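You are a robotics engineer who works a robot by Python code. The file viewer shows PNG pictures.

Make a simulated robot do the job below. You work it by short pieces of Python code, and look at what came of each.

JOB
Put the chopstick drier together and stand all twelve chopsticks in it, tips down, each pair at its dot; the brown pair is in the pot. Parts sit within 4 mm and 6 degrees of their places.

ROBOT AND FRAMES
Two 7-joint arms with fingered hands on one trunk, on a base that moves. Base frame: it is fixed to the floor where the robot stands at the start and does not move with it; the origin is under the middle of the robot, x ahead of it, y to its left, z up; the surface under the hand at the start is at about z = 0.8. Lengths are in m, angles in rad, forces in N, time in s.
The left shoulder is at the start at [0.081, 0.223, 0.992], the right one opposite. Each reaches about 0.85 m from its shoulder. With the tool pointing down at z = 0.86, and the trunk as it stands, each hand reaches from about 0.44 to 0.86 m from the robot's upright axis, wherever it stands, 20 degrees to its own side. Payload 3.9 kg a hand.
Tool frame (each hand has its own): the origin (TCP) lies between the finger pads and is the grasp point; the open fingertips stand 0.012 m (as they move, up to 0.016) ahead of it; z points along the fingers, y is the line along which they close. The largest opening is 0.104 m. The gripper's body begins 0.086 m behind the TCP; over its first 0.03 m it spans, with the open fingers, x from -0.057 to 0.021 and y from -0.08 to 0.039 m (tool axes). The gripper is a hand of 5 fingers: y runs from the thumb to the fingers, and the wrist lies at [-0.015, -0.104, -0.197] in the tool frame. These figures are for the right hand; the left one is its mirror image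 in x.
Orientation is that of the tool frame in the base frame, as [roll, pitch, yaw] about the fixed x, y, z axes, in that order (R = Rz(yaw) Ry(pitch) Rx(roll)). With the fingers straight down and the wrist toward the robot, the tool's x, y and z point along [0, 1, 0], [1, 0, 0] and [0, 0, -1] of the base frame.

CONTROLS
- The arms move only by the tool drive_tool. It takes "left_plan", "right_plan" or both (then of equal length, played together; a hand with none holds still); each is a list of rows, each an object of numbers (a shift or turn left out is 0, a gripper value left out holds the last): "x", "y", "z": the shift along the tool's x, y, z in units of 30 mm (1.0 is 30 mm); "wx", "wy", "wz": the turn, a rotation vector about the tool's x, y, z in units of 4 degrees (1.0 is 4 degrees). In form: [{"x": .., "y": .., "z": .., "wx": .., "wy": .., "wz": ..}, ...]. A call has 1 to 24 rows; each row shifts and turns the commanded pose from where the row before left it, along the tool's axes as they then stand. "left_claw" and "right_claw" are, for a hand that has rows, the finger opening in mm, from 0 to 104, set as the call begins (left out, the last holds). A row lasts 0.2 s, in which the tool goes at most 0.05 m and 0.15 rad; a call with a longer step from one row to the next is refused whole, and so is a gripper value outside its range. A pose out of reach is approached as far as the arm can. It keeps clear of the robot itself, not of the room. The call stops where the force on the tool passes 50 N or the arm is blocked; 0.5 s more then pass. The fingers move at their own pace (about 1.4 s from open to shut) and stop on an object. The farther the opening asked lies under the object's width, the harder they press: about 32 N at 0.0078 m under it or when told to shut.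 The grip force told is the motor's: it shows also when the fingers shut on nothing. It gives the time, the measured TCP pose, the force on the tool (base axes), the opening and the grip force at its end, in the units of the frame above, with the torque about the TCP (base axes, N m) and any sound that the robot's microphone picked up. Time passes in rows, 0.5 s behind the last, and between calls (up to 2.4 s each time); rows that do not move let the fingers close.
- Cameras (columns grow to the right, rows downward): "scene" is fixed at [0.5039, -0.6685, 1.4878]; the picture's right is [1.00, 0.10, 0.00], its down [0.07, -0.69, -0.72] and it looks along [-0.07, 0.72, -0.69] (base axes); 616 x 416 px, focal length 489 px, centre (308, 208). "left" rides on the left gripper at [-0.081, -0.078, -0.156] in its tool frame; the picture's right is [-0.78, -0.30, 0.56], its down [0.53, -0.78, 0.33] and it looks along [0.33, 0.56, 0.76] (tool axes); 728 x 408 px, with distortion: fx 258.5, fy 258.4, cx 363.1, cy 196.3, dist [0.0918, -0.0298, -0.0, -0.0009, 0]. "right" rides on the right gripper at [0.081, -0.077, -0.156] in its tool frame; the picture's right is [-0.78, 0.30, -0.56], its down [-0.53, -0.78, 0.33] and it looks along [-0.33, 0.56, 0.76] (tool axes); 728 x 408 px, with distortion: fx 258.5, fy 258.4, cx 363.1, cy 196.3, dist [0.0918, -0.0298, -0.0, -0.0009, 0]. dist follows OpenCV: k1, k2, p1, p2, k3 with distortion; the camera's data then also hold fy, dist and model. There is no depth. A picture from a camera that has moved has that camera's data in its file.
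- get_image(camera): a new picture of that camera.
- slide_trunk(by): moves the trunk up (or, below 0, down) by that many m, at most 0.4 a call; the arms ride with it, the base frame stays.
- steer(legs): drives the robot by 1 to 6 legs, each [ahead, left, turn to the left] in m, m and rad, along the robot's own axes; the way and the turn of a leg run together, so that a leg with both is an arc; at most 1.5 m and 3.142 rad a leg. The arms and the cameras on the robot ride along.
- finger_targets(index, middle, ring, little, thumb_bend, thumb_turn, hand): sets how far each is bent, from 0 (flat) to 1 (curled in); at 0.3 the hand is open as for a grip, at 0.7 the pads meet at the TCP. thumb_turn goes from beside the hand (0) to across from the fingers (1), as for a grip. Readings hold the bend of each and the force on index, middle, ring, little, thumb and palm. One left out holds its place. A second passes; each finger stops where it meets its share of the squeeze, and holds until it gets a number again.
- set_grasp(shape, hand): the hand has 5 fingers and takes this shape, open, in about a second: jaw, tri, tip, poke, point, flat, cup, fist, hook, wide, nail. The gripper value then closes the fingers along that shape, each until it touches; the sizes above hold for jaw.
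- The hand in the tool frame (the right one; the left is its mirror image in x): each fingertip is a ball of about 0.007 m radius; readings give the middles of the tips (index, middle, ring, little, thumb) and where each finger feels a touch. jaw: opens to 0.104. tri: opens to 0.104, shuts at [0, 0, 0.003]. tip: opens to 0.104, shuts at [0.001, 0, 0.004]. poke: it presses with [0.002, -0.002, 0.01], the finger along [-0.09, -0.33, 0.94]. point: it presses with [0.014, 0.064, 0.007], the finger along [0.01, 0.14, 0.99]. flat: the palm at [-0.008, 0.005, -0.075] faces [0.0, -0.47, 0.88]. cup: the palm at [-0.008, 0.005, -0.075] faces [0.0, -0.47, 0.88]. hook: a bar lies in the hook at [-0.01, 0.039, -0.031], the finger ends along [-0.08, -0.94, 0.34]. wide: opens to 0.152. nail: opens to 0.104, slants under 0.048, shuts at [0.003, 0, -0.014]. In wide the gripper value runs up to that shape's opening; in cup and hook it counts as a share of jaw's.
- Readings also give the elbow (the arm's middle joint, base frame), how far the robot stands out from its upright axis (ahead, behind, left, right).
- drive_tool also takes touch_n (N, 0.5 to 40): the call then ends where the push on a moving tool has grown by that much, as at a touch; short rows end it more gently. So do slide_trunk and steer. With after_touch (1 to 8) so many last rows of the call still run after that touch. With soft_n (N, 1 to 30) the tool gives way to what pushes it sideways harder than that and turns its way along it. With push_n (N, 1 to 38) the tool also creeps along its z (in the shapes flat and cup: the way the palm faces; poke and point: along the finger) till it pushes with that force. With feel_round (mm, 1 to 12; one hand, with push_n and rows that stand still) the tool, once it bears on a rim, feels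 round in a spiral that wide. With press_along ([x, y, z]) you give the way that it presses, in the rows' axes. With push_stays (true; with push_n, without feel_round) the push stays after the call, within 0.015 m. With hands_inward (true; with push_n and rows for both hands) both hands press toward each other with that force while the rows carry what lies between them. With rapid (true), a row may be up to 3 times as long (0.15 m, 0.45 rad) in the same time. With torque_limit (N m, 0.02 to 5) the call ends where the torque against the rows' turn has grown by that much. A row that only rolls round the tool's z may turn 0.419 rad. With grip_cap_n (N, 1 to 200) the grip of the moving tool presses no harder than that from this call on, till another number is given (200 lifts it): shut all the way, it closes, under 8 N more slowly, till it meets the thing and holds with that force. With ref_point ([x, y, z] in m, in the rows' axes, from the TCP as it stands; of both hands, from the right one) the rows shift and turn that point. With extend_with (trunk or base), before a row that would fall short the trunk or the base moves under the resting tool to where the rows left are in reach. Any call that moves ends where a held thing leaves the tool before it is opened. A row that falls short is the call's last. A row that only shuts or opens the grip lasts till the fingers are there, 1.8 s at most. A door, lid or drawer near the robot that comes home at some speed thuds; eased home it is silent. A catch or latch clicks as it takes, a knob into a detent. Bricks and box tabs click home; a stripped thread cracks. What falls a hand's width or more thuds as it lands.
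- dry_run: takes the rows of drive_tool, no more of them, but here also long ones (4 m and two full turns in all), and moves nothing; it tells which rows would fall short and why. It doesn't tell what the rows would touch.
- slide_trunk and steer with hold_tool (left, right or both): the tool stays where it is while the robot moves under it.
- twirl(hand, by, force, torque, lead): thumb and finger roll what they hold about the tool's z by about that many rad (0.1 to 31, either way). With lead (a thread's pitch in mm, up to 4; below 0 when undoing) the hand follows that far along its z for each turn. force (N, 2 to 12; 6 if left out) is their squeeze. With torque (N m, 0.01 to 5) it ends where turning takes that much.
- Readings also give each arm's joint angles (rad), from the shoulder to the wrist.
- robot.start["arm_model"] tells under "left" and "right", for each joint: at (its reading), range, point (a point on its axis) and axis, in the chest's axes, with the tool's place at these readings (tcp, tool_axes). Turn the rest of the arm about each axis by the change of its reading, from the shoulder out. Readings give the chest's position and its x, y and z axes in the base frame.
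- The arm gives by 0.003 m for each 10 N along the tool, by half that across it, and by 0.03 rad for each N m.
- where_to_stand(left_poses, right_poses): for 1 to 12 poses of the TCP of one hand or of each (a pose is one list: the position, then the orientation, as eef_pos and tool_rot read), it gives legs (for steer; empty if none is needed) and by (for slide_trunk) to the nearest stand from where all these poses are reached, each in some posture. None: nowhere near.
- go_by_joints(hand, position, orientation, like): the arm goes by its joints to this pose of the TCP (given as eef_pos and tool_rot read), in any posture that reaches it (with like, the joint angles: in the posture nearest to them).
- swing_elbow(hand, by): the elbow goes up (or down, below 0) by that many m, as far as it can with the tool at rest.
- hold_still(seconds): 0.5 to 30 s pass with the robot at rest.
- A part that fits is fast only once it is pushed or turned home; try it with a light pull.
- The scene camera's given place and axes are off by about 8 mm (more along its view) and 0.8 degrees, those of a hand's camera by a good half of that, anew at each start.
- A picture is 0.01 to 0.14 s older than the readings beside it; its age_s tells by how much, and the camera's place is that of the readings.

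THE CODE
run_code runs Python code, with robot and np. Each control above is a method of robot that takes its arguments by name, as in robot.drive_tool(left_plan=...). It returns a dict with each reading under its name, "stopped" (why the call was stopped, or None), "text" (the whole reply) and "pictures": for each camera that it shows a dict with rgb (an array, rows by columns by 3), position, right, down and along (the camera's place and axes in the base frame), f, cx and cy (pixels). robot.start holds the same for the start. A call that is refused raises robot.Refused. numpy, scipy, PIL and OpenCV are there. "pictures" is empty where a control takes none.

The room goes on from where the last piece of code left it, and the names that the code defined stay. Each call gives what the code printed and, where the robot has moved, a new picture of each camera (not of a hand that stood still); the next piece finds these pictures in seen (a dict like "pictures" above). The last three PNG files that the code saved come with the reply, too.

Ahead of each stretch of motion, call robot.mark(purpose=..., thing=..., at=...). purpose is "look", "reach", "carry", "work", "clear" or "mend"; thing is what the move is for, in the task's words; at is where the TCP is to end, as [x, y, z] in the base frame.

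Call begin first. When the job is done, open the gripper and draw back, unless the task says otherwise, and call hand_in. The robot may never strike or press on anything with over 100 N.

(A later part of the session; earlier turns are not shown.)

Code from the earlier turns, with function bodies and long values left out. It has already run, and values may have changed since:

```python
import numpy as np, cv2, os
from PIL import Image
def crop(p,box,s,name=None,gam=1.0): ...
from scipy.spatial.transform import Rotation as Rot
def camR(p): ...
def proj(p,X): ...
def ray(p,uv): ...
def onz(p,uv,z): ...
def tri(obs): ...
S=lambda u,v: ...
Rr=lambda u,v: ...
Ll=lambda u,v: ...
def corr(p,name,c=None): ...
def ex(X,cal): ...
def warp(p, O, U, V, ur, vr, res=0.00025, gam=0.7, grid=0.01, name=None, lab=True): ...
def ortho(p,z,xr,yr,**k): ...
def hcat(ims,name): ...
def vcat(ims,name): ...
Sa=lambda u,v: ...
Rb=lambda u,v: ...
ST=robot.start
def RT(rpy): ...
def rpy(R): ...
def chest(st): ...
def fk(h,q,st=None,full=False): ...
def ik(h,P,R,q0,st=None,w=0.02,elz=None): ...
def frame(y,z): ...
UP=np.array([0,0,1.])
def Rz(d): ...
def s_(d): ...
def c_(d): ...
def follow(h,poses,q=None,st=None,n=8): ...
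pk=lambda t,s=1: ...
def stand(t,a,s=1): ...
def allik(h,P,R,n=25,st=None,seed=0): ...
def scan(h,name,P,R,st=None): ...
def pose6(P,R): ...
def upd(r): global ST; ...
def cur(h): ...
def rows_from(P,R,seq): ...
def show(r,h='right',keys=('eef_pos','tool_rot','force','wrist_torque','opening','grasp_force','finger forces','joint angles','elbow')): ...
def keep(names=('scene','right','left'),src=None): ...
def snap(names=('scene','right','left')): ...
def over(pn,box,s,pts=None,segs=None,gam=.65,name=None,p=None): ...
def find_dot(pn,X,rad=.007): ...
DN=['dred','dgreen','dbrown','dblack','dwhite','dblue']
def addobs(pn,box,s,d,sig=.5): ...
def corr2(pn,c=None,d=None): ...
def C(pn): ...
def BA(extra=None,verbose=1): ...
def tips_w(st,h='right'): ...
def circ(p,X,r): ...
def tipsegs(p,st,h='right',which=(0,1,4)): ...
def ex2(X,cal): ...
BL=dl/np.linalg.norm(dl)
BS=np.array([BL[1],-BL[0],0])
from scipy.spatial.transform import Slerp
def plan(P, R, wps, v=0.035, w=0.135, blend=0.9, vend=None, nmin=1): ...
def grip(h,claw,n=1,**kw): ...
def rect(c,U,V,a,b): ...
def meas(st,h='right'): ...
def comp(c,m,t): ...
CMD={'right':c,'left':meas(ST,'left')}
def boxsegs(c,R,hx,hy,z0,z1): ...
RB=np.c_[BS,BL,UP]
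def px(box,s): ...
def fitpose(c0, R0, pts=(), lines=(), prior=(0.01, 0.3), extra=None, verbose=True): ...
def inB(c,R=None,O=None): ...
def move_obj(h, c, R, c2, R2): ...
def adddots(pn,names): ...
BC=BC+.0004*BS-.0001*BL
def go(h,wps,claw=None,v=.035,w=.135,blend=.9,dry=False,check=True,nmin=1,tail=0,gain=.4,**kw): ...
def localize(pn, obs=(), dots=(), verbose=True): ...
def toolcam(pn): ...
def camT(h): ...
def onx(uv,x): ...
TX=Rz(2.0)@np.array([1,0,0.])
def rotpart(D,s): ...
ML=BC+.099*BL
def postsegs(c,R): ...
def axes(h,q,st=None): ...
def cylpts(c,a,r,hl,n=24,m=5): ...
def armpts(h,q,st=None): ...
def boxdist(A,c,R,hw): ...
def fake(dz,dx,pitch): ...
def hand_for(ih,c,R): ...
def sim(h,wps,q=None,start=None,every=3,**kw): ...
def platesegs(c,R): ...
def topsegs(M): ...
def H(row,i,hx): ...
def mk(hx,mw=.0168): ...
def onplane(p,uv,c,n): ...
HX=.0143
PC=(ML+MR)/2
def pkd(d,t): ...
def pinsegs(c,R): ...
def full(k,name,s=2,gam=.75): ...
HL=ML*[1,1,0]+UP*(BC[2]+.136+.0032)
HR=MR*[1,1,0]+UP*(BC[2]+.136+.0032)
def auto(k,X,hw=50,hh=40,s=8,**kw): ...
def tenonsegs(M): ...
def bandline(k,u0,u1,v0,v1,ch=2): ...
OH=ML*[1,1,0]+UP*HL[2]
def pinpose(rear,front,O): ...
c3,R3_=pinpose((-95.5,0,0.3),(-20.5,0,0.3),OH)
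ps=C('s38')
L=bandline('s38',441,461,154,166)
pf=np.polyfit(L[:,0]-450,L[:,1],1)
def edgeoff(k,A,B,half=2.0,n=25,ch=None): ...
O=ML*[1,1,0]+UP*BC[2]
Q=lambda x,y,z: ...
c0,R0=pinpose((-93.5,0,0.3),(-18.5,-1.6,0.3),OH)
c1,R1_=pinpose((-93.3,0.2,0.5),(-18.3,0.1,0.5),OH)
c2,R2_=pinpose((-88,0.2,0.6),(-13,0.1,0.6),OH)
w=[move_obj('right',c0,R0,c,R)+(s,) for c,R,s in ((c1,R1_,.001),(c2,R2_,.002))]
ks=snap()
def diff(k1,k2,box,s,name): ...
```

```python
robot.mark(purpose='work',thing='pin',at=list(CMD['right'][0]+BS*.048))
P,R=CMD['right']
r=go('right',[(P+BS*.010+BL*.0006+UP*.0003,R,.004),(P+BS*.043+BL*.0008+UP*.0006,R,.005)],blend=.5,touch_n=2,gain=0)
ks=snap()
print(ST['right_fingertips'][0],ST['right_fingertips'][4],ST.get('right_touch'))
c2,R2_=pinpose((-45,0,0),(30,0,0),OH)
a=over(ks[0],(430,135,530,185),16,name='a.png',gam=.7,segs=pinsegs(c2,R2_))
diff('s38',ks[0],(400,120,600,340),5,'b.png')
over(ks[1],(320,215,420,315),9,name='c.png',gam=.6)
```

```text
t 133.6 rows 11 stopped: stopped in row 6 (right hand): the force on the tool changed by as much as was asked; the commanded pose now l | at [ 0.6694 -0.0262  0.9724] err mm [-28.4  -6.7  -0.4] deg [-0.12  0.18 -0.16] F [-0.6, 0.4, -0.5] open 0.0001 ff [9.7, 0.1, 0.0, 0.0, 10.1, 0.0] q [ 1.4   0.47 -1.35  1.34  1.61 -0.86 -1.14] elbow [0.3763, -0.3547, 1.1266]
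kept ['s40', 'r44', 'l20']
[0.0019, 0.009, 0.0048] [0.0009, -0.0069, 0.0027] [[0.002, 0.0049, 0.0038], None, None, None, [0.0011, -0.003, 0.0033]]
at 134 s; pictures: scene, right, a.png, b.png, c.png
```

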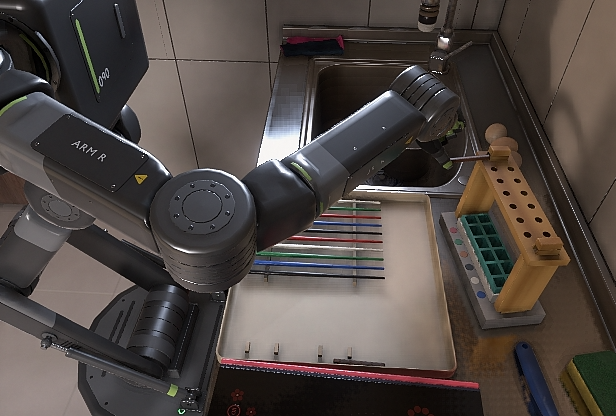

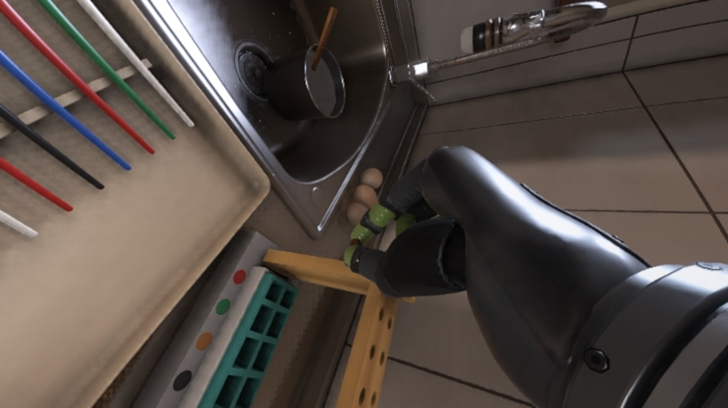

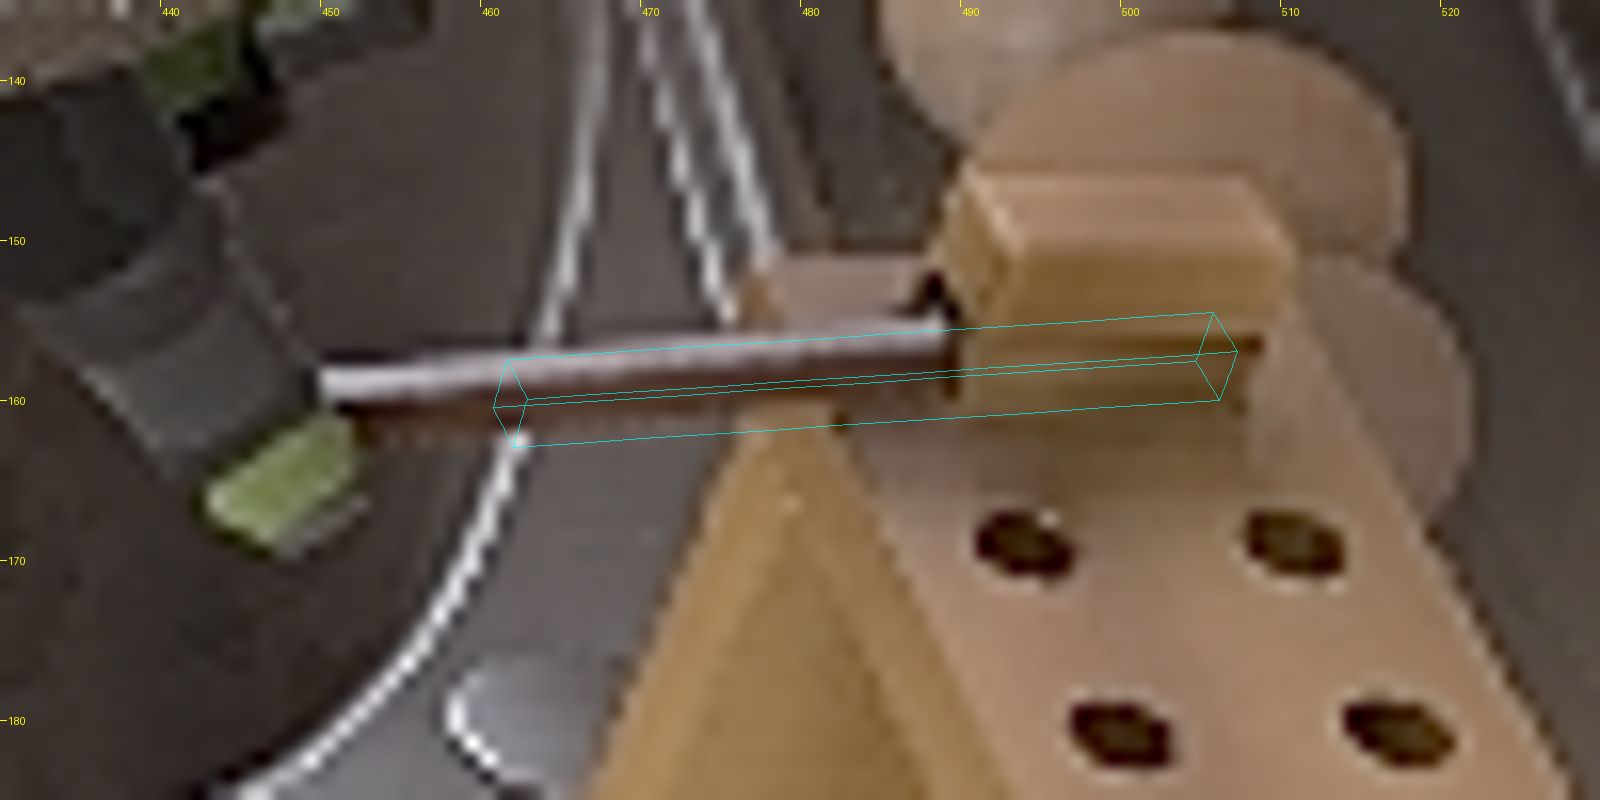

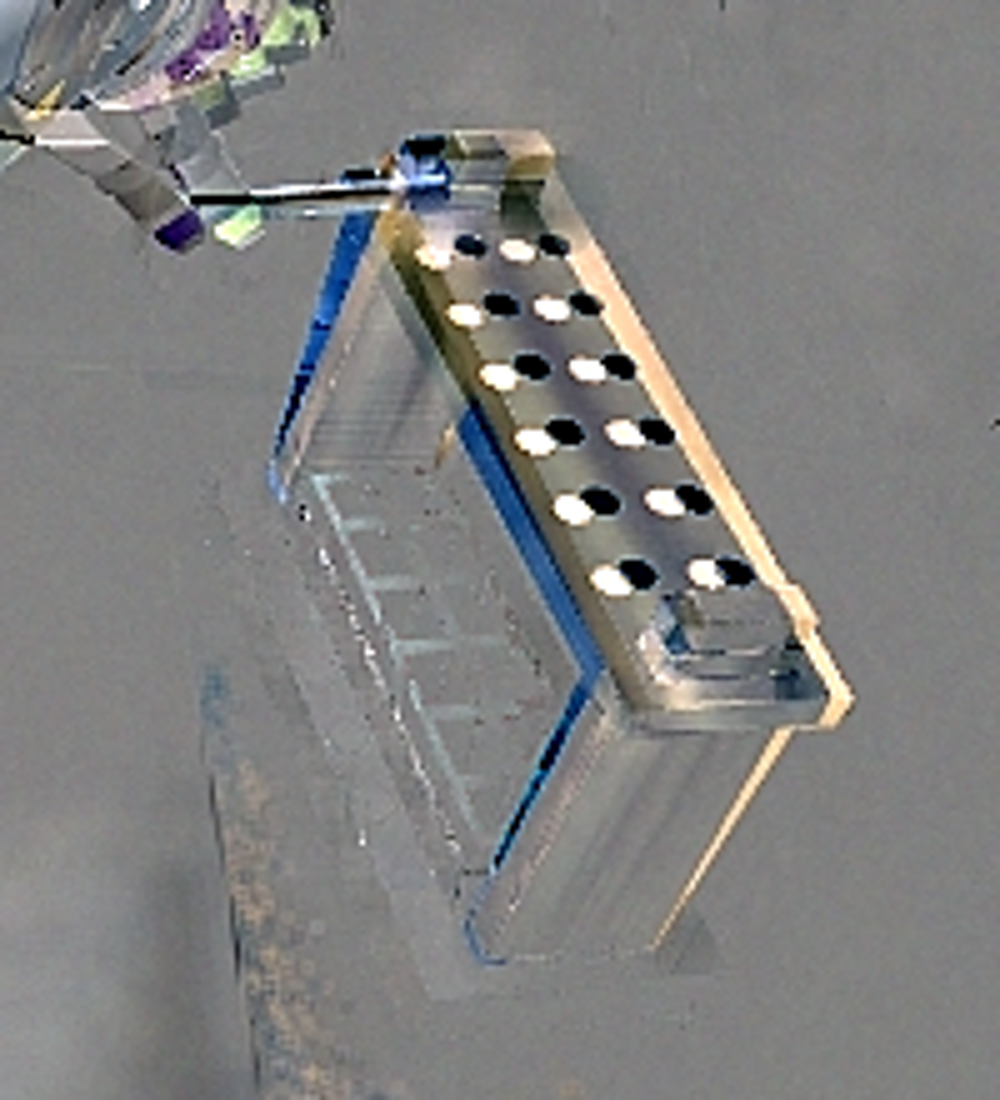

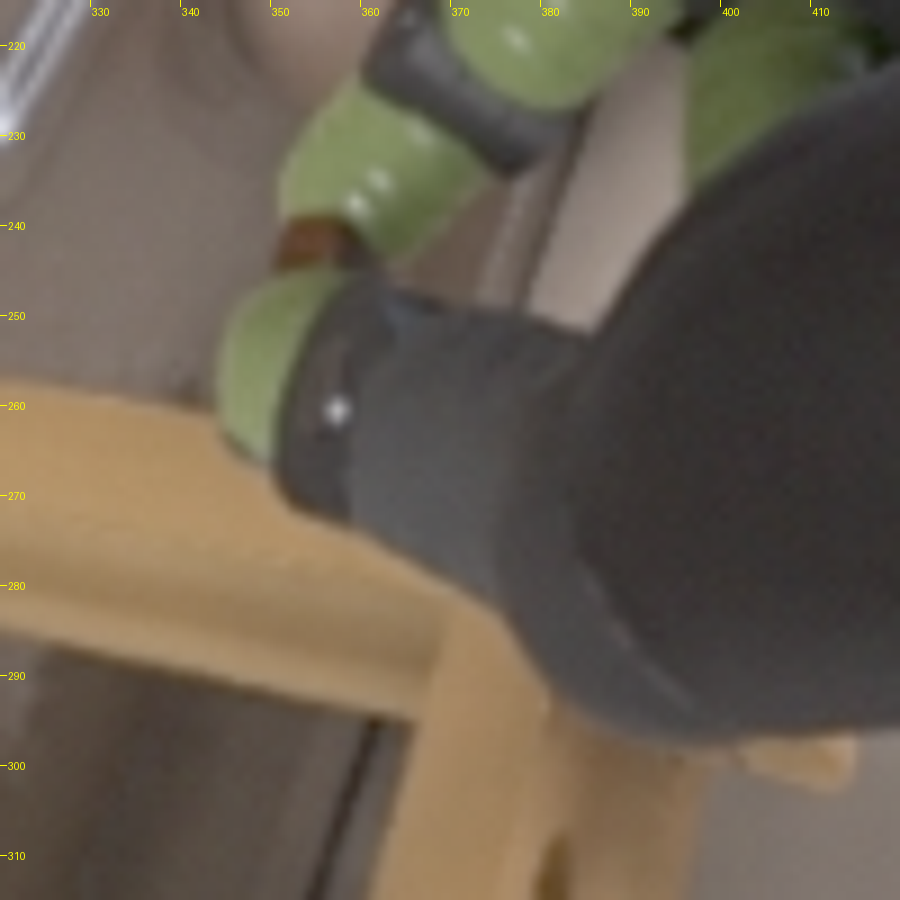

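```python
P,R=CMD['right']; print(inB(P,O=OH))
robot.mark(purpose='mend',thing='pin',at=list(P-BS*.017))
r=go('right',[(P-BS*.0175,R,.003)],blend=.6,gain=0,check=False)
ks=snap()
print(ST['right_fingertips'][0],ST['right_fingertips'][4],ST.get('right_touch'))
a=over(ks[0],(430,135,530,185),16,name='a.png',gam=.7,segs=tenonsegs(ML))
diff('s38',ks[0],(400,120,600,340),5,'b.png')
```

```text
[-71.4   0.1   4.1]
t 135.3 rows 7 stopped:  | at [ 0.6526 -0.0298  0.972 ] err mm [ 0.5 -0.9 -0.6] deg [-0.12  0.18 -0.04] F [0.1, 0.0, -0.3] open 0.0001 ff [9.7, 0.1, 0.0, 0.1, 9.6, 0.0] q [ 1.39  0.52 -1.35  1.43  1.58 -0.85 -1.08] elbow [0.3686, -0.3647, 1.1279]
kept ['s41', 'r45', 'l21']
[0.0019, 0.009, 0.0048] [0.0, -0.0063, 0.0027] [[0.0012, 0.0056, 0.0041], None, None, None, [-0.0001, -0.0019, 0.0031]]
at 135 s; pictures: scene, right, a.png, b.png
```

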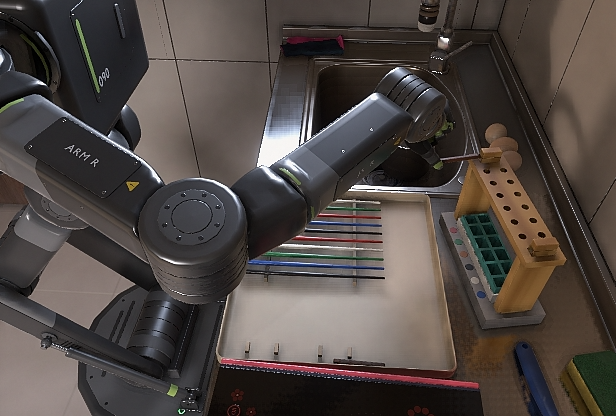

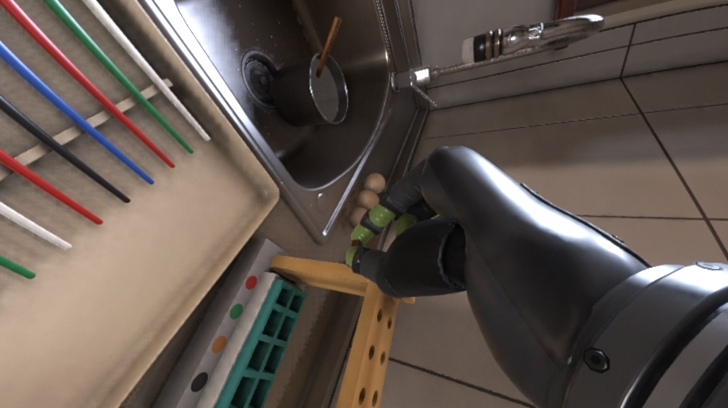

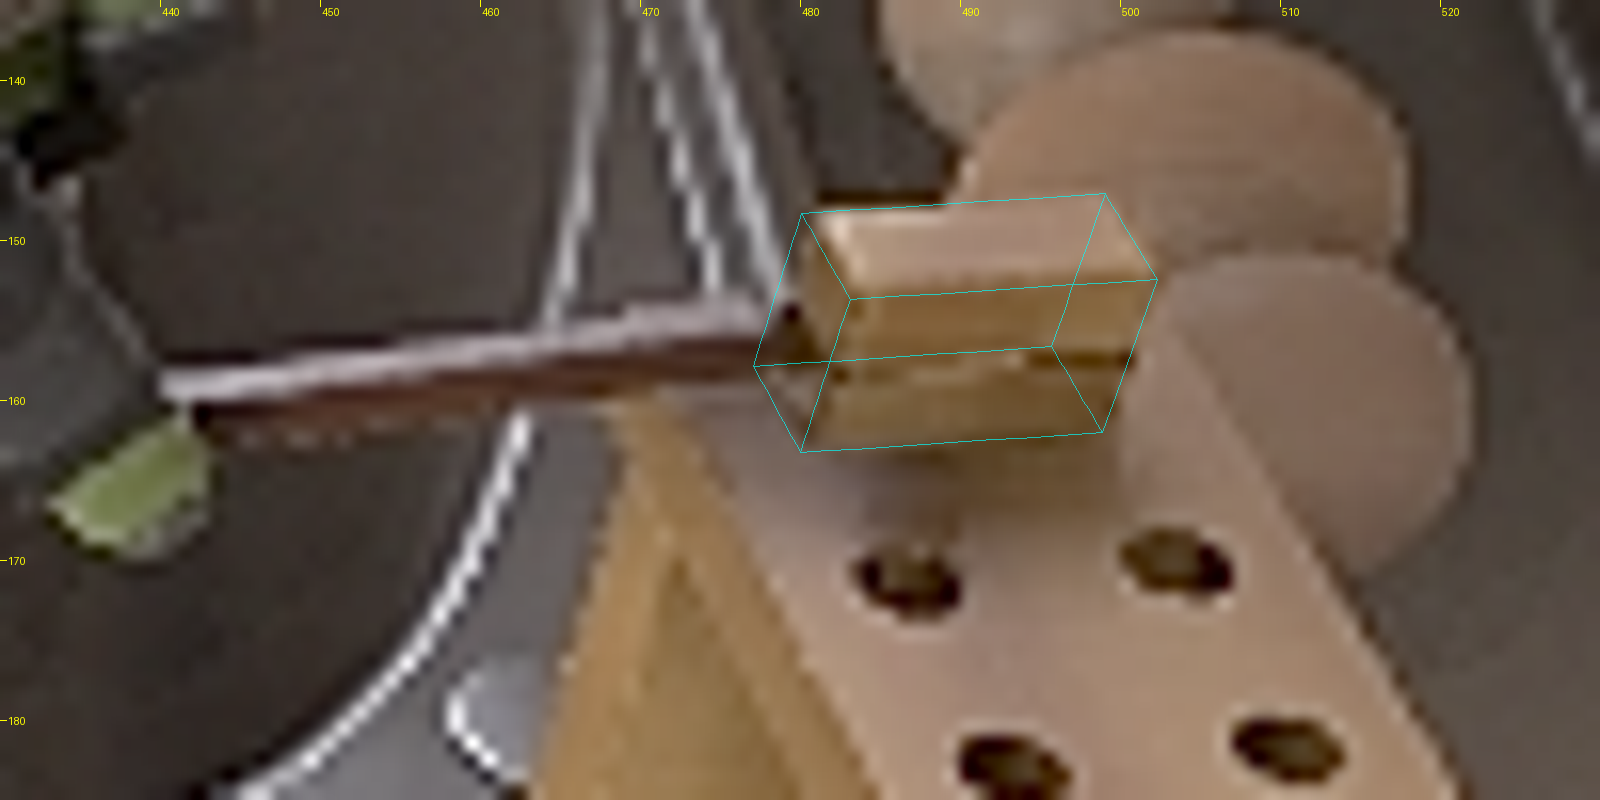

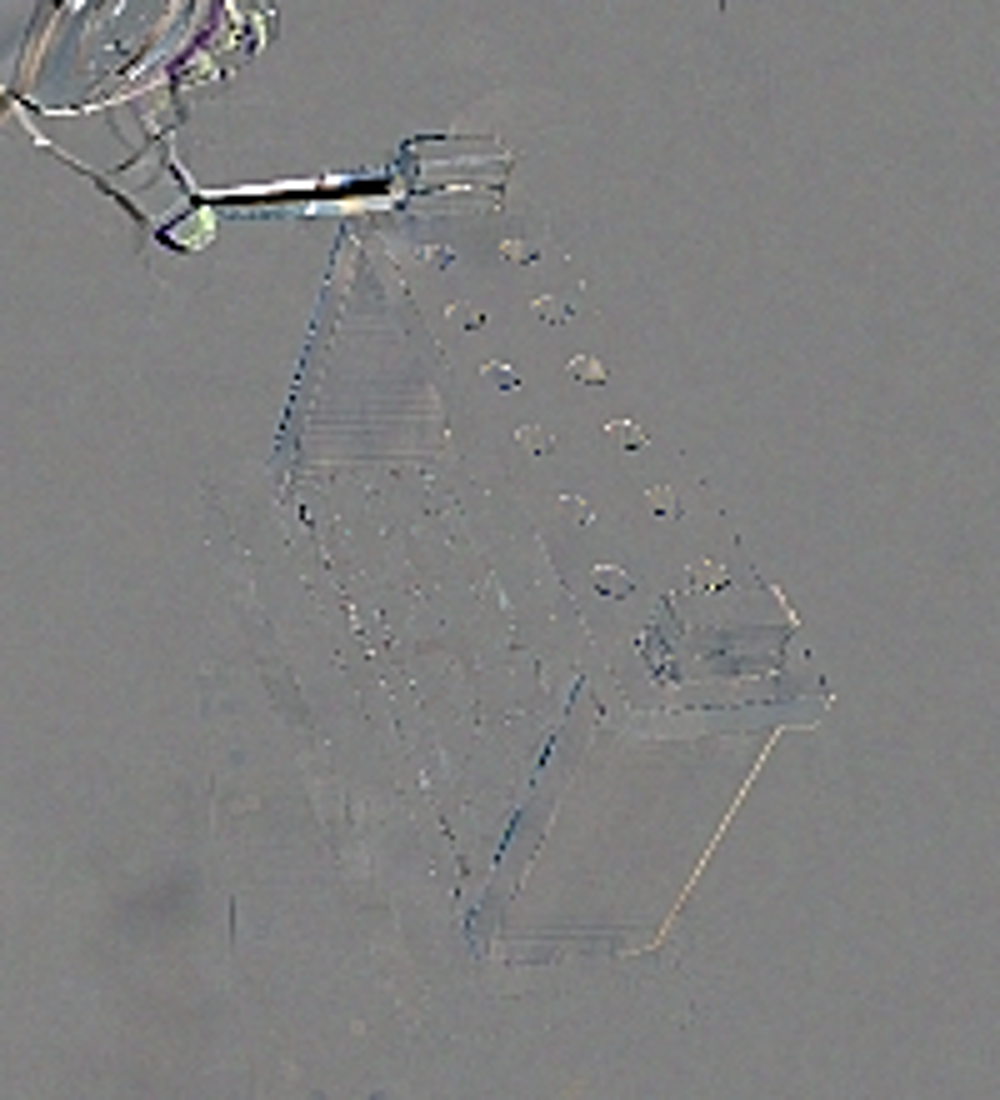

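```python
def chain(a,b,r0,r1,n=5): return [np.r_[np.array(a)*(1-t)+np.array(b)*t,r0*(1-t)+r1*t] for t in np.linspace(0,1,n)]
def handsph(h,P,R,shape='tip',gap=.0):
    S=chain((-.015,.008,-.085),(-.015,-.104,-.197),.036,.045,7)+[np.array([.081,-.077,-.165,.032]),np.array([.045,-.085,-.175,.025])]
    g=gap/2
    S+=chain((0,-.008-g,.003),(.002,-.032-g*.7,-.035),.008,.012)+chain((.002,-.032-g*.7,-.035),(.003,-.05,-.10),.014,.022)
    if shape=='tip':
        S+=chain((.001,.008+g,.004),(.005,.03+g*.6,-.03),.008,.009)+chain((.005,.03+g*.6,-.03),(.008,.025,-.08),.009,.014)
        for x in (-.011,-.028,-.046): S+=chain((x,.028,-.08),(x,.03,-.035),.012,.01,3)+chain((x,.03,-.035),(x,.0,-.04),.01,.009,3)
    else:
        for x,z in ((.006,.003),(-.011,.004),(-.028,0),(-.044,-.019)): S+=chain((x,.008+g,z),(x,.035+g*.5,-.035),.008,.01,3)+chain((x,.035+g*.5,-.035),(x,.025,-.08),.01,.013,3)
    S=np.array(S)
    if h=='left': S[:,0]*=-1
    return np.c_[P+S[:,:3]@R.T,S[:,3]]
def sphd(A,B): return (np.linalg.norm(A[:,None,:3]-B[None,:,:3],axis=2)-A[:,None,3]-B[None,:,3]).min()
def los(c,X,S):
    d=X-c; L=np.linalg.norm(d); d=d/L; t=np.clip((S[:,:3]-c)@d,.0,L); return (np.linalg.norm(S[:,:3]-c-t[:,None]*d,axis=1)-S[:,3])
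def camat(h,P,R):
    q=dict(camT(h)); q['position']=P+R@q['position']
    for k in('right','down','along'): q[k]=R@q[k]
    return q
Pr,Rr=CMD['right']; R40=pkd(BS,40)
RS=[handsph('right',Pr,Rr),handsph('right',Pr+BS*.055,Rr)]
RS2=[handsph('right',HR-BS*.09,R40),handsph('right',HR-BS*.035,R40)]
Pl,Rl=cur('left'); ql=np.array(ST['left_joint angles'])
res=[]
for yaw in (-30,-45,-60,-75):
  for pit in (0,15,30):
    for rol in (-15,0,15):
      R=Rz(yaw)@Rot.from_euler('xy',[rol,-pit],degrees=True).as_matrix()@frame(TX*0+[1,0,0],-UP)
      for cam in ([.62,.10,1.2],[.65,.10,1.2],[.62,.13,1.2],[.65,.13,1.16],[.62,.14,1.14]):
        P=np.array(cam)-R@camT('left')['position']; p=camat('left',P,R); S=handsph('left',P,R,'jaw',.104)
        uv=proj(p,np.array([HL-BS*.02,HR-BS*.02]))
        if uv[:,0].min()<385 or uv[:,0].max()>700 or uv[:,1].min()<15 or uv[:,1].max()>290: continue
        q,ep,er,el,wr=ik('left',P,R,ql,w=.01)
        if ep+.1*er>.002: continue
        cl=min(sphd(S,A) for A in RS+RS2); vis=min(los(p['position'],HL-BS*.03,RS[0]).min(),los(p['position'],HR-BS*.03,RS2[0]).min())
        dr=boxdist(S[:,:3],PC*[1,1,0]+UP*(BC[2]+.08),RB,np.array([.04,.116,.078]))
        print(yaw,pit,rol,cam,'P',P.round(2),uv.round().ravel(),'clear %.3f vis %.3f drier %.3f'%(cl,vis,dr),q.round(1))
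```

```text
0.3 -0.8  0.8  1.3 -1.  -0.3]
-30 15 -15 [0.62, 0.14, 1.14] P [0.74 0.11 0.99] [494. 160. 559.  36.] clear 0.077 vis 0.020 drier 0.070 [ 1.2  0.4 -0.8  1.   1.3 -1.  -0.1]
-30 15 0 [0.62, 0.1, 1.2] P [0.76 0.11 1.07] [553. 193. 622.  25.] clear 0.101 vis 0.011 drier 0.118 [ 1.4  0.4 -1.   1.1  1.1 -1.   0. ]
-30 15 0 [0.65, 0.1, 1.2] P [0.79 0.11 1.07] [598. 205. 664.  19.] clear 0.113 vis 0.018 drier 0.129 [ 1.5  0.3 -1.   0.9  1.2 -1.  -0.1]
-30 30 -15 [0.62, 0.13, 1.2] P [0.77 0.09 1.09] [541. 286. 588. 160.] clear 0.082 vis 0.015 drier 0.125 [ 1.3  0.4 -0.7  1.   1.3 -0.8 -0.2]
-30 30 -15 [0.65, 0.13, 1.16] P [0.8  0.09 1.05] [581. 269. 622. 129.] clear 0.085 vis 0.022 drier 0.103 [ 1.3  0.3 -0.7  0.8  1.4 -0.8 -0.4]
-30 30 -15 [0.62, 0.14, 1.14] P [0.77 0.1  1.03] [536. 228. 589. 110.] clear 0.090 vis 0.020 drier 0.094 [ 1.1  0.4 -0.7  1.   1.4 -0.8 -0.3]
-30 30 0 [0.62, 0.1, 1.2] P [0.79 0.1  1.1 ] [624. 274. 687. 100.] clear 0.099 vis 0.011 drier 0.140 [ 1.4  0.4 -1.   1.1  1.1 -0.7  0.1]
-30 30 0 [0.62, 0.14, 1.14] P [0.79 0.14 1.04] [634. 176. 697.  15.] clear 0.123 vis 0.020 drier 0.135 [ 1.3  0.5 -0.9  1.1  1.2 -0.7 -0.1]
-45 0 -15 [0.62, 0.1, 1.2] P [0.7  0.07 1.03] [403. 179. 432.  49.] clear 0.002 vis 0.011 drier 0.042 [ 1.4  0.2 -0.8  0.8  1.4 -1.4 -0.3]
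-45 0 -15 [0.65, 0.1, 1.2] P [0.73 0.07 1.03] [431. 186. 455.  48.] clear 0.029 vis 0.018 drier 0.040 [ 1.5  0.1 -0.8  0.4  1.4 -1.3 -0.5]
-45 0 -15 [0.62, 0.13, 1.2] P [0.7  0.1  1.03] [413. 156. 440.  33.] clear 0.027 vis 0.015 drier 0.062 [ 1.4  0.3 -0.8  0.8  1.4 -1.4 -0.3]
-45 15 -15 [0.62, 0.1, 1.2] P [0.73 0.04 1.05] [434. 243. 459. 122.] clear 0.040 vis 0.011 drier 0.073 [ 1.3  0.2 -0.7  0.8  1.4 -1.2 -0.4]
-45 15 -15 [0.65, 0.1, 1.2] P [0.76 0.04 1.05] [465. 251. 482. 121.] clear 0.051 vis 0.018 drier 0.080 [ 1.5  0.1 -0.7  0.5  1.4 -1.2 -0.6]
-45 15 -15 [0.62, 0.13, 1.2] P [0.73 0.07 1.05] [445. 219. 466. 109.] clear 0.043 vis 0.015 drier 0.077 [ 1.3  0.3 -0.7  0.8  1.4 -1.2 -0.4]
-45 15 -15 [0.65, 0.13, 1.16] P [0.76 0.07 1.01] [469. 200. 487.  80.] clear 0.058 vis 0.022 drier 0.046 [ 1.4  0.1 -0.7  0.5  1.5 -1.2 -0.7]
-45 15 -15 [0.62, 0.14, 1.14] P [0.73 0.08 0.99] [436. 173. 463.  65.] clear 0.035 vis 0.020 drier 0.031 [ 1.2  0.3 -0.7  0.8  1.4 -1.1 -0.5]
-45 15 0 [0.62, 0.1, 1.2] P [0.76 0.08 1.07] [502. 210. 518.  69.] clear 0.074 vis 0.011 drier 0.096 [ 1.4  0.3 -0.9  0.9  1.3 -1.1 -0.4]
-45 15 0 [0.65, 0.1, 1.2] P [0.79 0.08 1.07] [541. 215. 548.  61.] clear 0.090 vis 0.018 drier 0.106 [ 1.5  0.2 -0.8  0.6  1.3 -1.1 -0.6]
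-45 15 0 [0.62, 0.13, 1.2] P [0.76 0.11 1.07] [511. 183. 525.  51.] clear 0.084 vis 0.015 drier 0.106 [ 1.4  0.3 -0.8  0.9  1.3 -1.1 -0.4]
-45 30 -15 [0.65, 0.13, 1.16] P [0.78 0.05 1.05] [511. 270. 517. 149.] clear 0.057 vis 0.022 drier 0.080 [ 1.4  0.1 -0.5  0.5  1.5 -1.  -0.9]
-45 30 -15 [0.62, 0.14, 1.14] P [0.75 0.06 1.03] [470. 238. 491. 135.] clear 0.053 vis 0.020 drier 0.069 [ 1.2  0.2 -0.5  0.8  1.5 -1.  -0.7]
-45 30 0 [0.62, 0.1, 1.2] P [0.78 0.06 1.1 ] [559. 287. 568. 138.] clear 0.070 vis 0.011 drier 0.116 [ 1.3  0.3 -0.8  0.9  1.3 -0.9 -0.4]
-45 30 0 [0.62, 0.13, 1.2] P [0.78 0.09 1.1 ] [569. 256. 576. 121.] clear 0.098 vis 0.015 drier 0.138 [ 1.3  0.3 -0.7  0.9  1.4 -0.9 -0.5]
-45 30 0 [0.65, 0.13, 1.16] P [0.81 0.09 1.06] [603. 230. 599.  84.] clear 0.101 vis 0.022 drier 0.116 [ 1.3  0.2 -0.7  0.7  1.4 -0.9 -0.7]
-45 30 0 [0.62, 0.14, 1.14] P [0.78 0.1  1.04] [546. 200. 562.  75.] clear 0.090 vis 0.020 drier 0.098 [ 1.2  0.3 -0.7  1.   1.4 -0.9 -0.6]
-45 30 15 [0.62, 0.1, 1.2] P [0.8  0.09 1.12] [672. 242. 672.  56.] clear 0.116 vis 0.011 drier 0.155 [ 1.4  0.4 -1.   1.1  1.2 -0.7 -0.3]
-45 30 15 [0.62, 0.13, 1.2] P [0.8  0.12 1.12] [685. 204. 681.  33.] clear 0.143 vis 0.015 drier 0.179 [ 1.4  0.4 -0.9  1.1  1.2 -0.8 -0.3]
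-60 0 0 [0.62, 0.1, 1.2] P [0.73 0.08 1.04] [423. 172. 404.  41.] clear 0.016 vis 0.011 drier 0.053 [ 1.5  0.1 -0.9  0.6  1.3 -1.4 -0.7]
-60 0 0 [0.62, 0.13, 1.2] P [0.73 0.11 1.04] [424. 146. 406.  23.] clear 0.031 vis 0.015 drier 0.066 [ 1.5  0.2 -0.9  0.6  1.4 -1.4 -0.7]
-60 15 -15 [0.62, 0.1, 1.2] P [0.71 0.02 1.05] [399. 260. 399. 144.] clear 0.024 vis 0.011 drier 0.072 [ 1.4  0.1 -0.7  0.6  1.5 -1.3 -0.7]
-60 15 -15 [0.62, 0.13, 1.2] P [0.71 0.05 1.05] [404. 235. 403. 131.] clear 0.018 vis 0.015 drier 0.072 [ 1.4  0.1 -0.6  0.6  1.5 -1.4 -0.7]
-60 15 -15 [0.62, 0.14, 1.14] P [0.71 0.06 0.99] [388. 193. 392.  94.] clear -0.002 vis 0.020 drier 0.013 [ 1.3  0.2 -0.6  0.6  1.5 -1.3 -0.8]
-60 15 0 [0.62, 0.1, 1.2] P [0.75 0.04 1.07] [463. 232. 447. 109.] clear 0.051 vis 0.011 drier 0.091 [ 1.4  0.1 -0.7  0.7  1.4 -1.2 -0.7]
-60 15 0 [0.62, 0.13, 1.2] P [0.75 0.07 1.07] [465. 206. 450.  95.] clear 0.051 vis 0.015 drier 0.092 [ 1.4  0.2 -0.7  0.7  1.4 -1.2 -0.8]
-60 15 0 [0.62, 0.14, 1.14] P [0.75 0.08 1.01] [441. 164. 433.  56.] clear 0.033 vis 0.020 drier 0.035 [ 1.3  0.2 -0.7  0.7  1.4 -1.2 -0.8]
-60 15 15 [0.62, 0.1, 1.2] P [0.78 0.07 1.09] [536. 194. 501.  57.] clear 0.090 vis 0.011 drier 0.119 [ 1.5  0.2 -0.9  0.8  1.3 -1.1 -0.7]
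-60 15 15 [0.65, 0.1, 1.2] P [0.81 0.07 1.09] [581. 188. 528.  40.] clear 0.109 vis 0.018 drier 0.129 [ 1.6  0.1 -0.8  0.4  1.4 -1.  -1. ]
-60 15 15 [0.62, 0.13, 1.2] P [0.78 0.1  1.09] [536. 164. 503.  39.] clear 0.094 vis 0.015 drier 0.123 [ 1.5  0.3 -0.8  0.8  1.3 -1.1 -0.8]
-60 30 -15 [0.62, 0.14, 1.14] P [0.73 0.03 1.03] [418. 257. 421. 160.] clear 0.020 vis 0.020 drier 0.063 [ 1.3  0.1 -0.5  0.6  1.6 -1.2 -1. ]
-60 30 0 [0.62, 0.13, 1.2] P [0.76 0.05 1.1 ] [514. 276. 494. 158.] clear 0.066 vis 0.015 drier 0.115 [ 1.4  0.2 -0.6  0.7  1.5 -1.1 -0.9]
-60 30 0 [0.65, 0.13, 1.16] P [0.79 0.05 1.06] [534. 248. 504. 129.] clear 0.070 vis 0.022 drier 0.087 [ 1.5  0.  -0.5  0.2  1.6 -1.1 -1.3]
-60 30 0 [0.62, 0.14, 1.14] P [0.76 0.06 1.04] [484. 226. 476. 122.] clear 0.056 vis 0.020 drier 0.081 [ 1.3  0.2 -0.6  0.7  1.5 -1.1 -1. ]
-60 30 15 [0.62, 0.1, 1.2] P [0.79 0.05 1.12] [608. 272. 565. 119.] clear 0.087 vis 0.011 drier 0.130 [ 1.4  0.2 -0.7  0.9  1.4 -0.9 -0.8]
-60 30 15 [0.65, 0.1, 1.2] P [0.82 0.05 1.12] [668. 273. 598. 105.] clear 0.105 vis 0.018 drier 0.131 [ 1.5  0.1 -0.7  0.5  1.4 -0.9 -1. ]
-60 30 15 [0.62, 0.13, 1.2] P [0.79 0.08 1.12] [608. 236. 568. 102.] clear 0.111 vis 0.015 drier 0.150 [ 1.4  0.3 -0.7  0.9  1.4 -0.9 -0.8]
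-60 30 15 [0.65, 0.13, 1.16] P [0.82 0.08 1.08] [634. 201. 579.  63.] clear 0.113 vis 0.022 drier 0.126 [ 1.4  0.2 -0.6  0.6  1.4 -0.9 -1.1]
-60 30 15 [0.62, 0.14, 1.14] P [0.79 0.09 1.06] [563. 184. 539.  64.] clear 0.094 vis 0.020 drier 0.111 [ 1.3  0.3 -0.7  0.9  1.4 -0.9 -0.9]
-75 0 15 [0.62, 0.1, 1.2] P [0.76 0.06 1.07] [452. 171. 390.  60.] clear 0.038 vis 0.011 drier 0.076 [ 1.6  0.  -0.9  0.4  1.3 -1.3 -1.1]
-75 0 15 [0.62, 0.13, 1.2] P [0.76 0.09 1.07] [445. 146. 387.  45.] clear 0.041 vis 0.015 drier 0.078 [ 1.6  0.1 -0.9  0.5  1.3 -1.3 -1.1]
-75 15 0 [0.62, 0.1, 1.2] P [0.73 0.01 1.07] [434. 260. 396. 148.] clear 0.029 vis 0.011 drier 0.089 [ 1.6 -0.  -0.7  0.3  1.5 -1.3 -1.1]
-75 15 0 [0.62, 0.13, 1.2] P [0.73 0.04 1.07] [431. 234. 396. 135.] clear 0.026 vis 0.015 drier 0.091 [ 1.5  0.1 -0.7  0.4  1.5 -1.4 -1.1]
-75 15 15 [0.62, 0.1, 1.2] P [0.76 0.03 1.09] [503. 229. 445. 114.] clear 0.067 vis 0.011 drier 0.114 [ 1.5  0.1 -0.7  0.6  1.4 -1.2 -1.1]
-75 15 15 [0.62, 0.13, 1.2] P [0.76 0.06 1.09] [496. 201. 443. 101.] clear 0.065 vis 0.015 drier 0.116 [ 1.5  0.1 -0.7  0.6  1.4 -1.2 -1.1]
-75 15 15 [0.62, 0.14, 1.14] P [0.76 0.07 1.03] [456. 167. 415.  72.] clear 0.037 vis 0.020 drier 0.056 [ 1.4  0.2 -0.7  0.6  1.4 -1.2 -1.2]
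-75 30 0 [0.62, 0.14, 1.14] P [0.74 0.02 1.04] [438. 258. 415. 163.] clear 0.028 vis 0.020 drier 0.070 [ 1.4  0.1 -0.5  0.4  1.6 -1.3 -1.2]
-75 30 15 [0.62, 0.13, 1.2] P [0.77 0.03 1.12] [555. 271. 497. 156.] clear 0.078 vis 0.015 drier 0.126 [ 1.4  0.1 -0.6  0.7  1.5 -1.1 -1.1]
-75 30 15 [0.62, 0.14, 1.14] P [0.77 0.04 1.06] [508. 225. 469. 127.] clear 0.064 vis 0.020 drier 0.093 [ 1.3  0.2 -0.5  0.7  1.5 -1.1 -1.2]
at 135 s; pictures: none, as the robot has not moved
```

```python
RL=Rz(-30)@Rot.from_euler('xy',[-15,-21],degrees=True).as_matrix()@frame([1,0,0],-UP)
PL=np.array([.62,.135,1.15])-RL@camT('left')['position']; print(PL,proj(camat('left',PL,RL),np.array([HL-BS*.02,HR-BS*.02])))
print(CMD['left'][0],Pl); CMD['left']=(Pl,Rl)
Rm=Slerp([0,1],Rot.from_matrix([Rl,RL]))(.55).as_matrix()
w=[(np.array([.66,.135,1.14]),Rm),(PL,RL,.028)]
seq=plan(Pl,Rl,w); print(len(seq),min(sphd(handsph('left',P,R,'jaw',.104),RS[0]) for P,R in seq))
sim('left',w)
robot.mark(purpose='look',thing='pin',at=list(PL))
r=go('left',w)
ks=snap()
full(ks[2],'a.png')
im,f=auto(ks[2],HL-BS*.03,hw=55,hh=45,s=11,name='b.png',gam=.7)
```

```text
[0.754  0.1014 1.0143] [[507.1568 198.814 ]
 [566.3289  78.3578]]
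[0.5097 0.1229 1.2106] [0.5096 0.122  1.212 ]
13 0.11292219022064386
0 [ 1.7   0.55 -0.94  1.86  1.19 -1.97  1.08] el [0.36 0.38 1.22] wr [0.41 0.14 1.4 ] err 0.000
3 [ 1.54  0.61 -0.92  1.72  1.1  -1.59  0.78] el [0.36 0.4  1.18] wr [0.49 0.19 1.35] err 0.000
6 [ 1.39  0.6  -0.9   1.5   1.12 -1.25  0.46] el [0.36 0.39 1.14] wr [0.56 0.22 1.28] err 0.000
9 [ 1.27  0.52 -0.87  1.29  1.21 -1.    0.16] el [0.36 0.37 1.1 ] wr [0.61 0.23 1.21] err 0.000
12 [ 1.22  0.41 -0.83  1.04  1.36 -0.88 -0.17] el [0.37 0.34 1.08] wr [0.64 0.24 1.15] err 0.000
rows 13 max step 0.14 {'tray': np.float64(0.332), 'stove': np.float64(0.588)}
t 138.4 rows 13 stopped:  | at [0.7538 0.1024 1.0134] err mm [-0.2  1.  -0.9] deg [ 0.29 -0.09  0.12] F [0.1, -0.4, -0.6] open 0.1038 ff [0.0, 0.0, 0.0, 0.1, 0.0, 0.0] q [ 1.25  0.45 -0.91  1.06  1.41 -0.84 -0.15] elbow [0.3678, 0.3505, 1.0866]
kept ['s42', 'r46', 'l22']
l22 (466, 151, 576, 241) 11
at 138 s; pictures: scene, left, a.png, b.png
```

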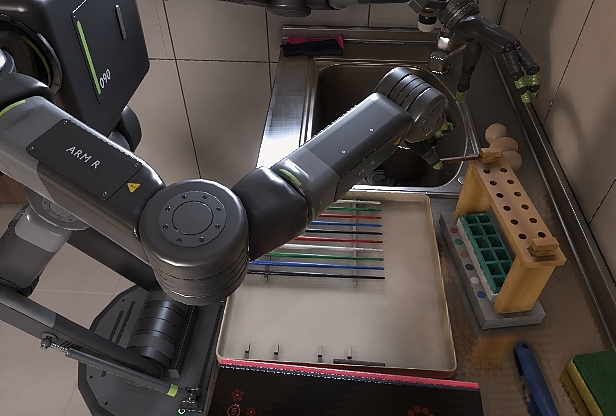

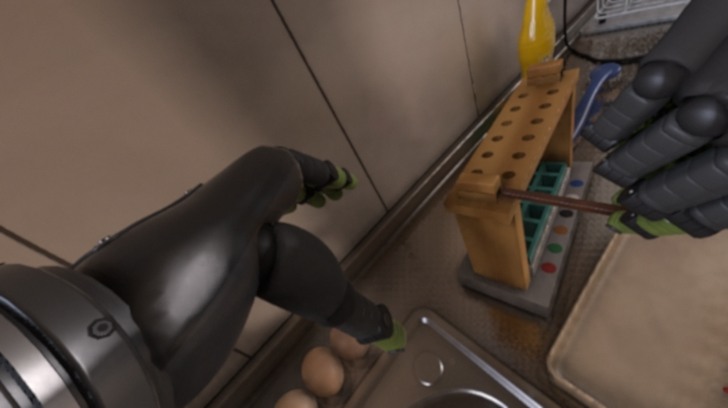

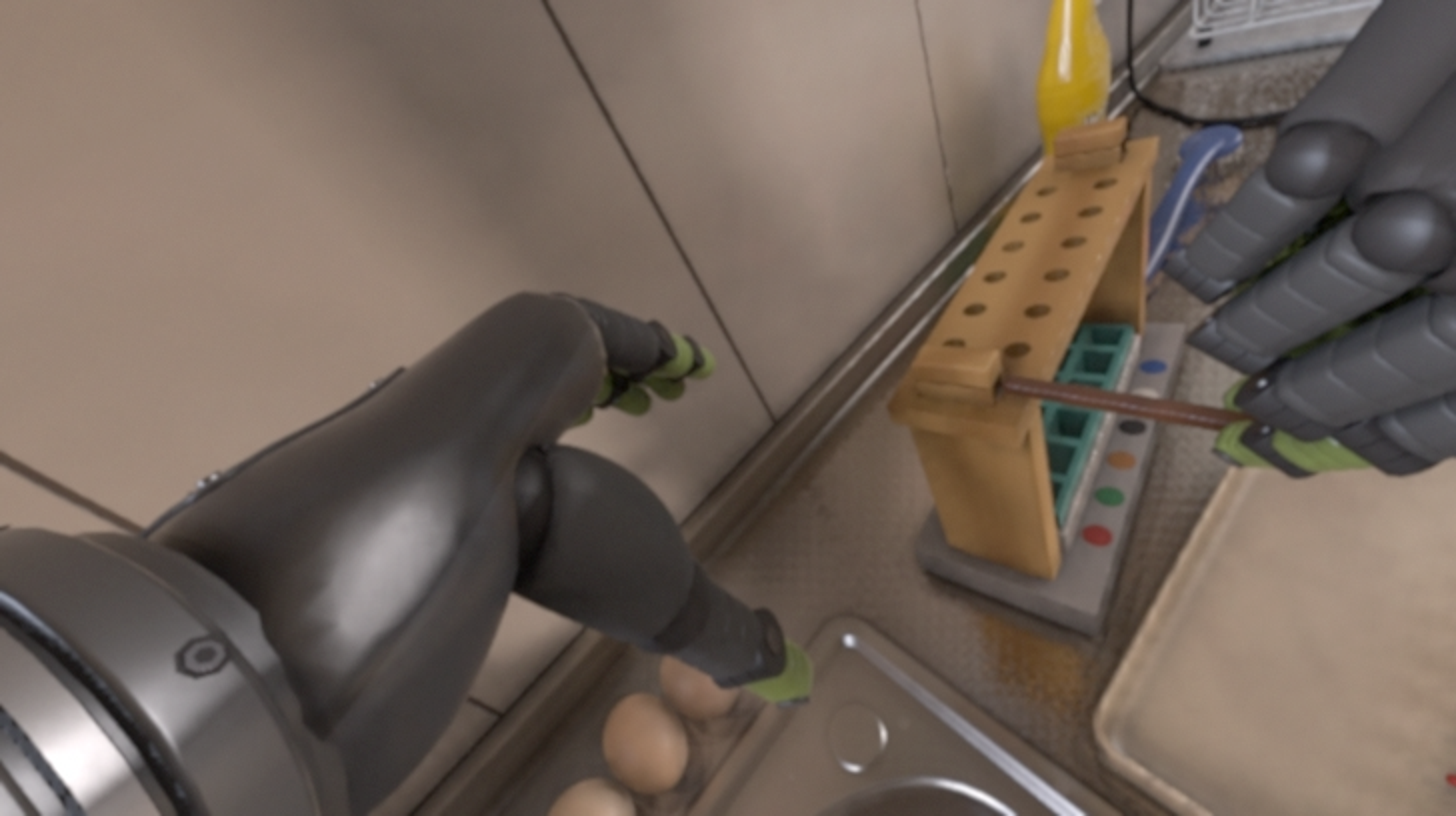

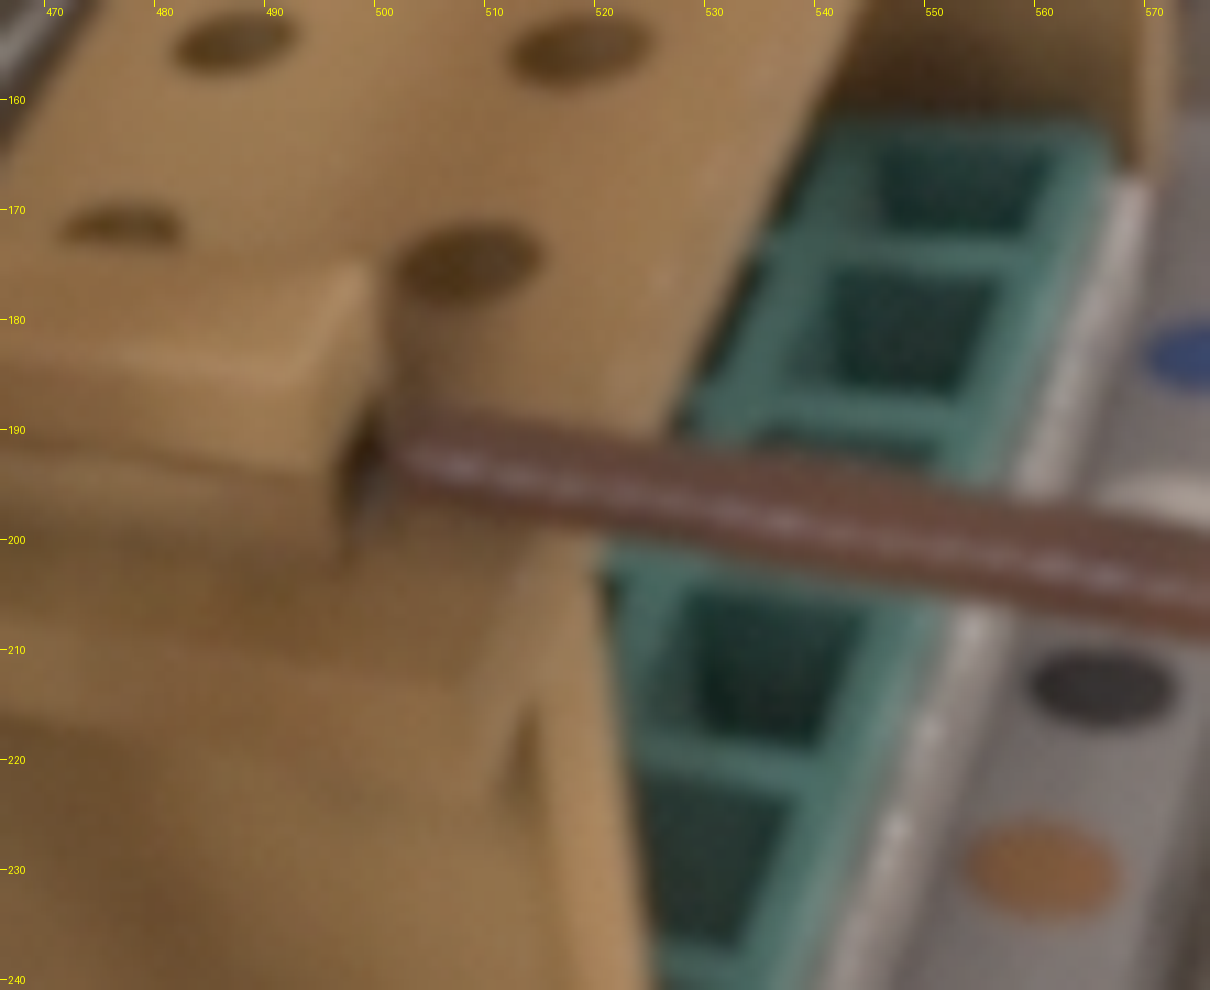

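```python
PT=PC*[1,1,0]+UP*(BC[2]+.136)
HOLE={(i,s):PT+BL*(2.5-i)*.028+BS*s*HX for i in range(6) for s in (-1,1)}   # i=0 red ... 5 blue ; s=-1 near
def find_hole(pn,X):
    p=C(pn); c=np.array(X,float); img=np.asarray(p['rgb']).astype(np.float32).mean(2)
    for it in range(3):
        g=np.arange(-.010,.0101,.0004); uu,vv=np.meshgrid(g,g); W=c+uu.reshape(-1,1)*BS+vv.reshape(-1,1)*BL
        uv=proj(p,W).astype(np.float32)-.5; H,Wd=img.shape
        if uv.min()<1 or uv[:,0].max()>Wd-2 or uv[:,1].max()>H-2: return None
        a=cv2.remap(img,uv[None,:,0],uv[None,:,1],cv2.INTER_LINEAR)[0]; rr=np.hypot(uu,vv).ravel()
        bg=np.median(a[(rr>.008)&(rr<.010)]); fg=np.median(a[rr<.003])
        w=np.clip(((bg-a)/(bg-fg+1e-6)-.3)*2.5,0,1)*(rr<.0085)
        if w.sum()<10 or bg-fg<8: return None
        c=(W*w[:,None]).sum(0)/w.sum()
    return proj(p,c)[0],c-X,w.sum()*.16
def loc2(pn,holes=None,dots=None,v=True):
    for it in range(2):
        obs=[]
        for k in (holes if holes is not None else HOLE):
            o=find_hole(pn,HOLE[k])
            if o and 60<o[2]<115: obs.append((HOLE[k],o[0],.3))
            if v and it==1 and o: print(k,(RB.T@o[1]*1000).round(1)[:2],round(o[2]),end='; ')
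        localize(pn,obs,DN if dots is None else dots,verbose=(it==1))
loc2('l22'); loc2('s42')
for k in HOLE:
    o=find_hole('s42',HOLE[k]); print(k,None if o is None else (RB.T@o[1]*1000).round(1)[:2],end=' ')
sg=tenonsegs(ML)+boxsegs(OH+BS*-.016,RB,.0001,.0042,-.0032,.0058)+boxsegs(PC*[1,1,0]+UP*BC[2],RB,.028,.116,.124,.136)
over('l22',(450,165,540,225),16,segs=sg,name='a.png',gam=.7)
over('s42',(455,140,515,180),24,segs=sg,name='b.png',gam=.7)
```

```text
(0, -1) [0.5 1.2] 117; (0, 1) [-0.5 -2.4] 54; (1, -1) [ 0.4 -0.4] 81; (1, 1) [-0.4 -0.7] 80; (2, -1) [ 0.3 -0.3] 85; (2, 1) [-0.6 -0.1] 81; (3, -1) [ 0.7 -0.2] 79; (3, 1) [-0.7  0.1] 84; (4, -1) [ 0.4 -0. ] 80; (4, 1) [-0.9 -0.2] 82; (5, -1) [ 0.7 -0.1] 77; (5, 1) [-0.6  0.2] 77; l22 16 pose fix [-3.  -2.5 -0.1 -0.8 -2.7 -1. ] res 14.1
(0, -1) [2.7 3. ] 126; (0, 1) [1. 2.] 99; (1, -1) [1.7 1.2] 85; (1, 1) [1.2 1.3] 83; (2, -1) [1.5 1. ] 84; (2, 1) [1. 1.] 87; (3, -1) [1.6 1. ] 87; (3, 1) [1.  0.9] 85; (4, -1) [1.6 1. ] 86; (4, 1) [1.  1.1] 89; (5, -1) [1.5 0.8] 86; (5, 1) [1.1 0.9] 87; s42 16 pose fix [0. 0. 0. 0. 0. 0.] res 2.9
(0, -1) [2.7 3. ] (0, 1) [1. 2.] (1, -1) [1.7 1.2] (1, 1) [1.2 1.3] (2, -1) [1.5 1. ] (2, 1) [1. 1.] (3, -1) [1.6 1. ] (3, 1) [1.  0.9] (4, -1) [1.6 1. ] (4, 1) [1.  1.1] (5, -1) [1.5 0.8] (5, 1) [1.1 0.9]
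at 138 s; pictures: a.png, b.png
```

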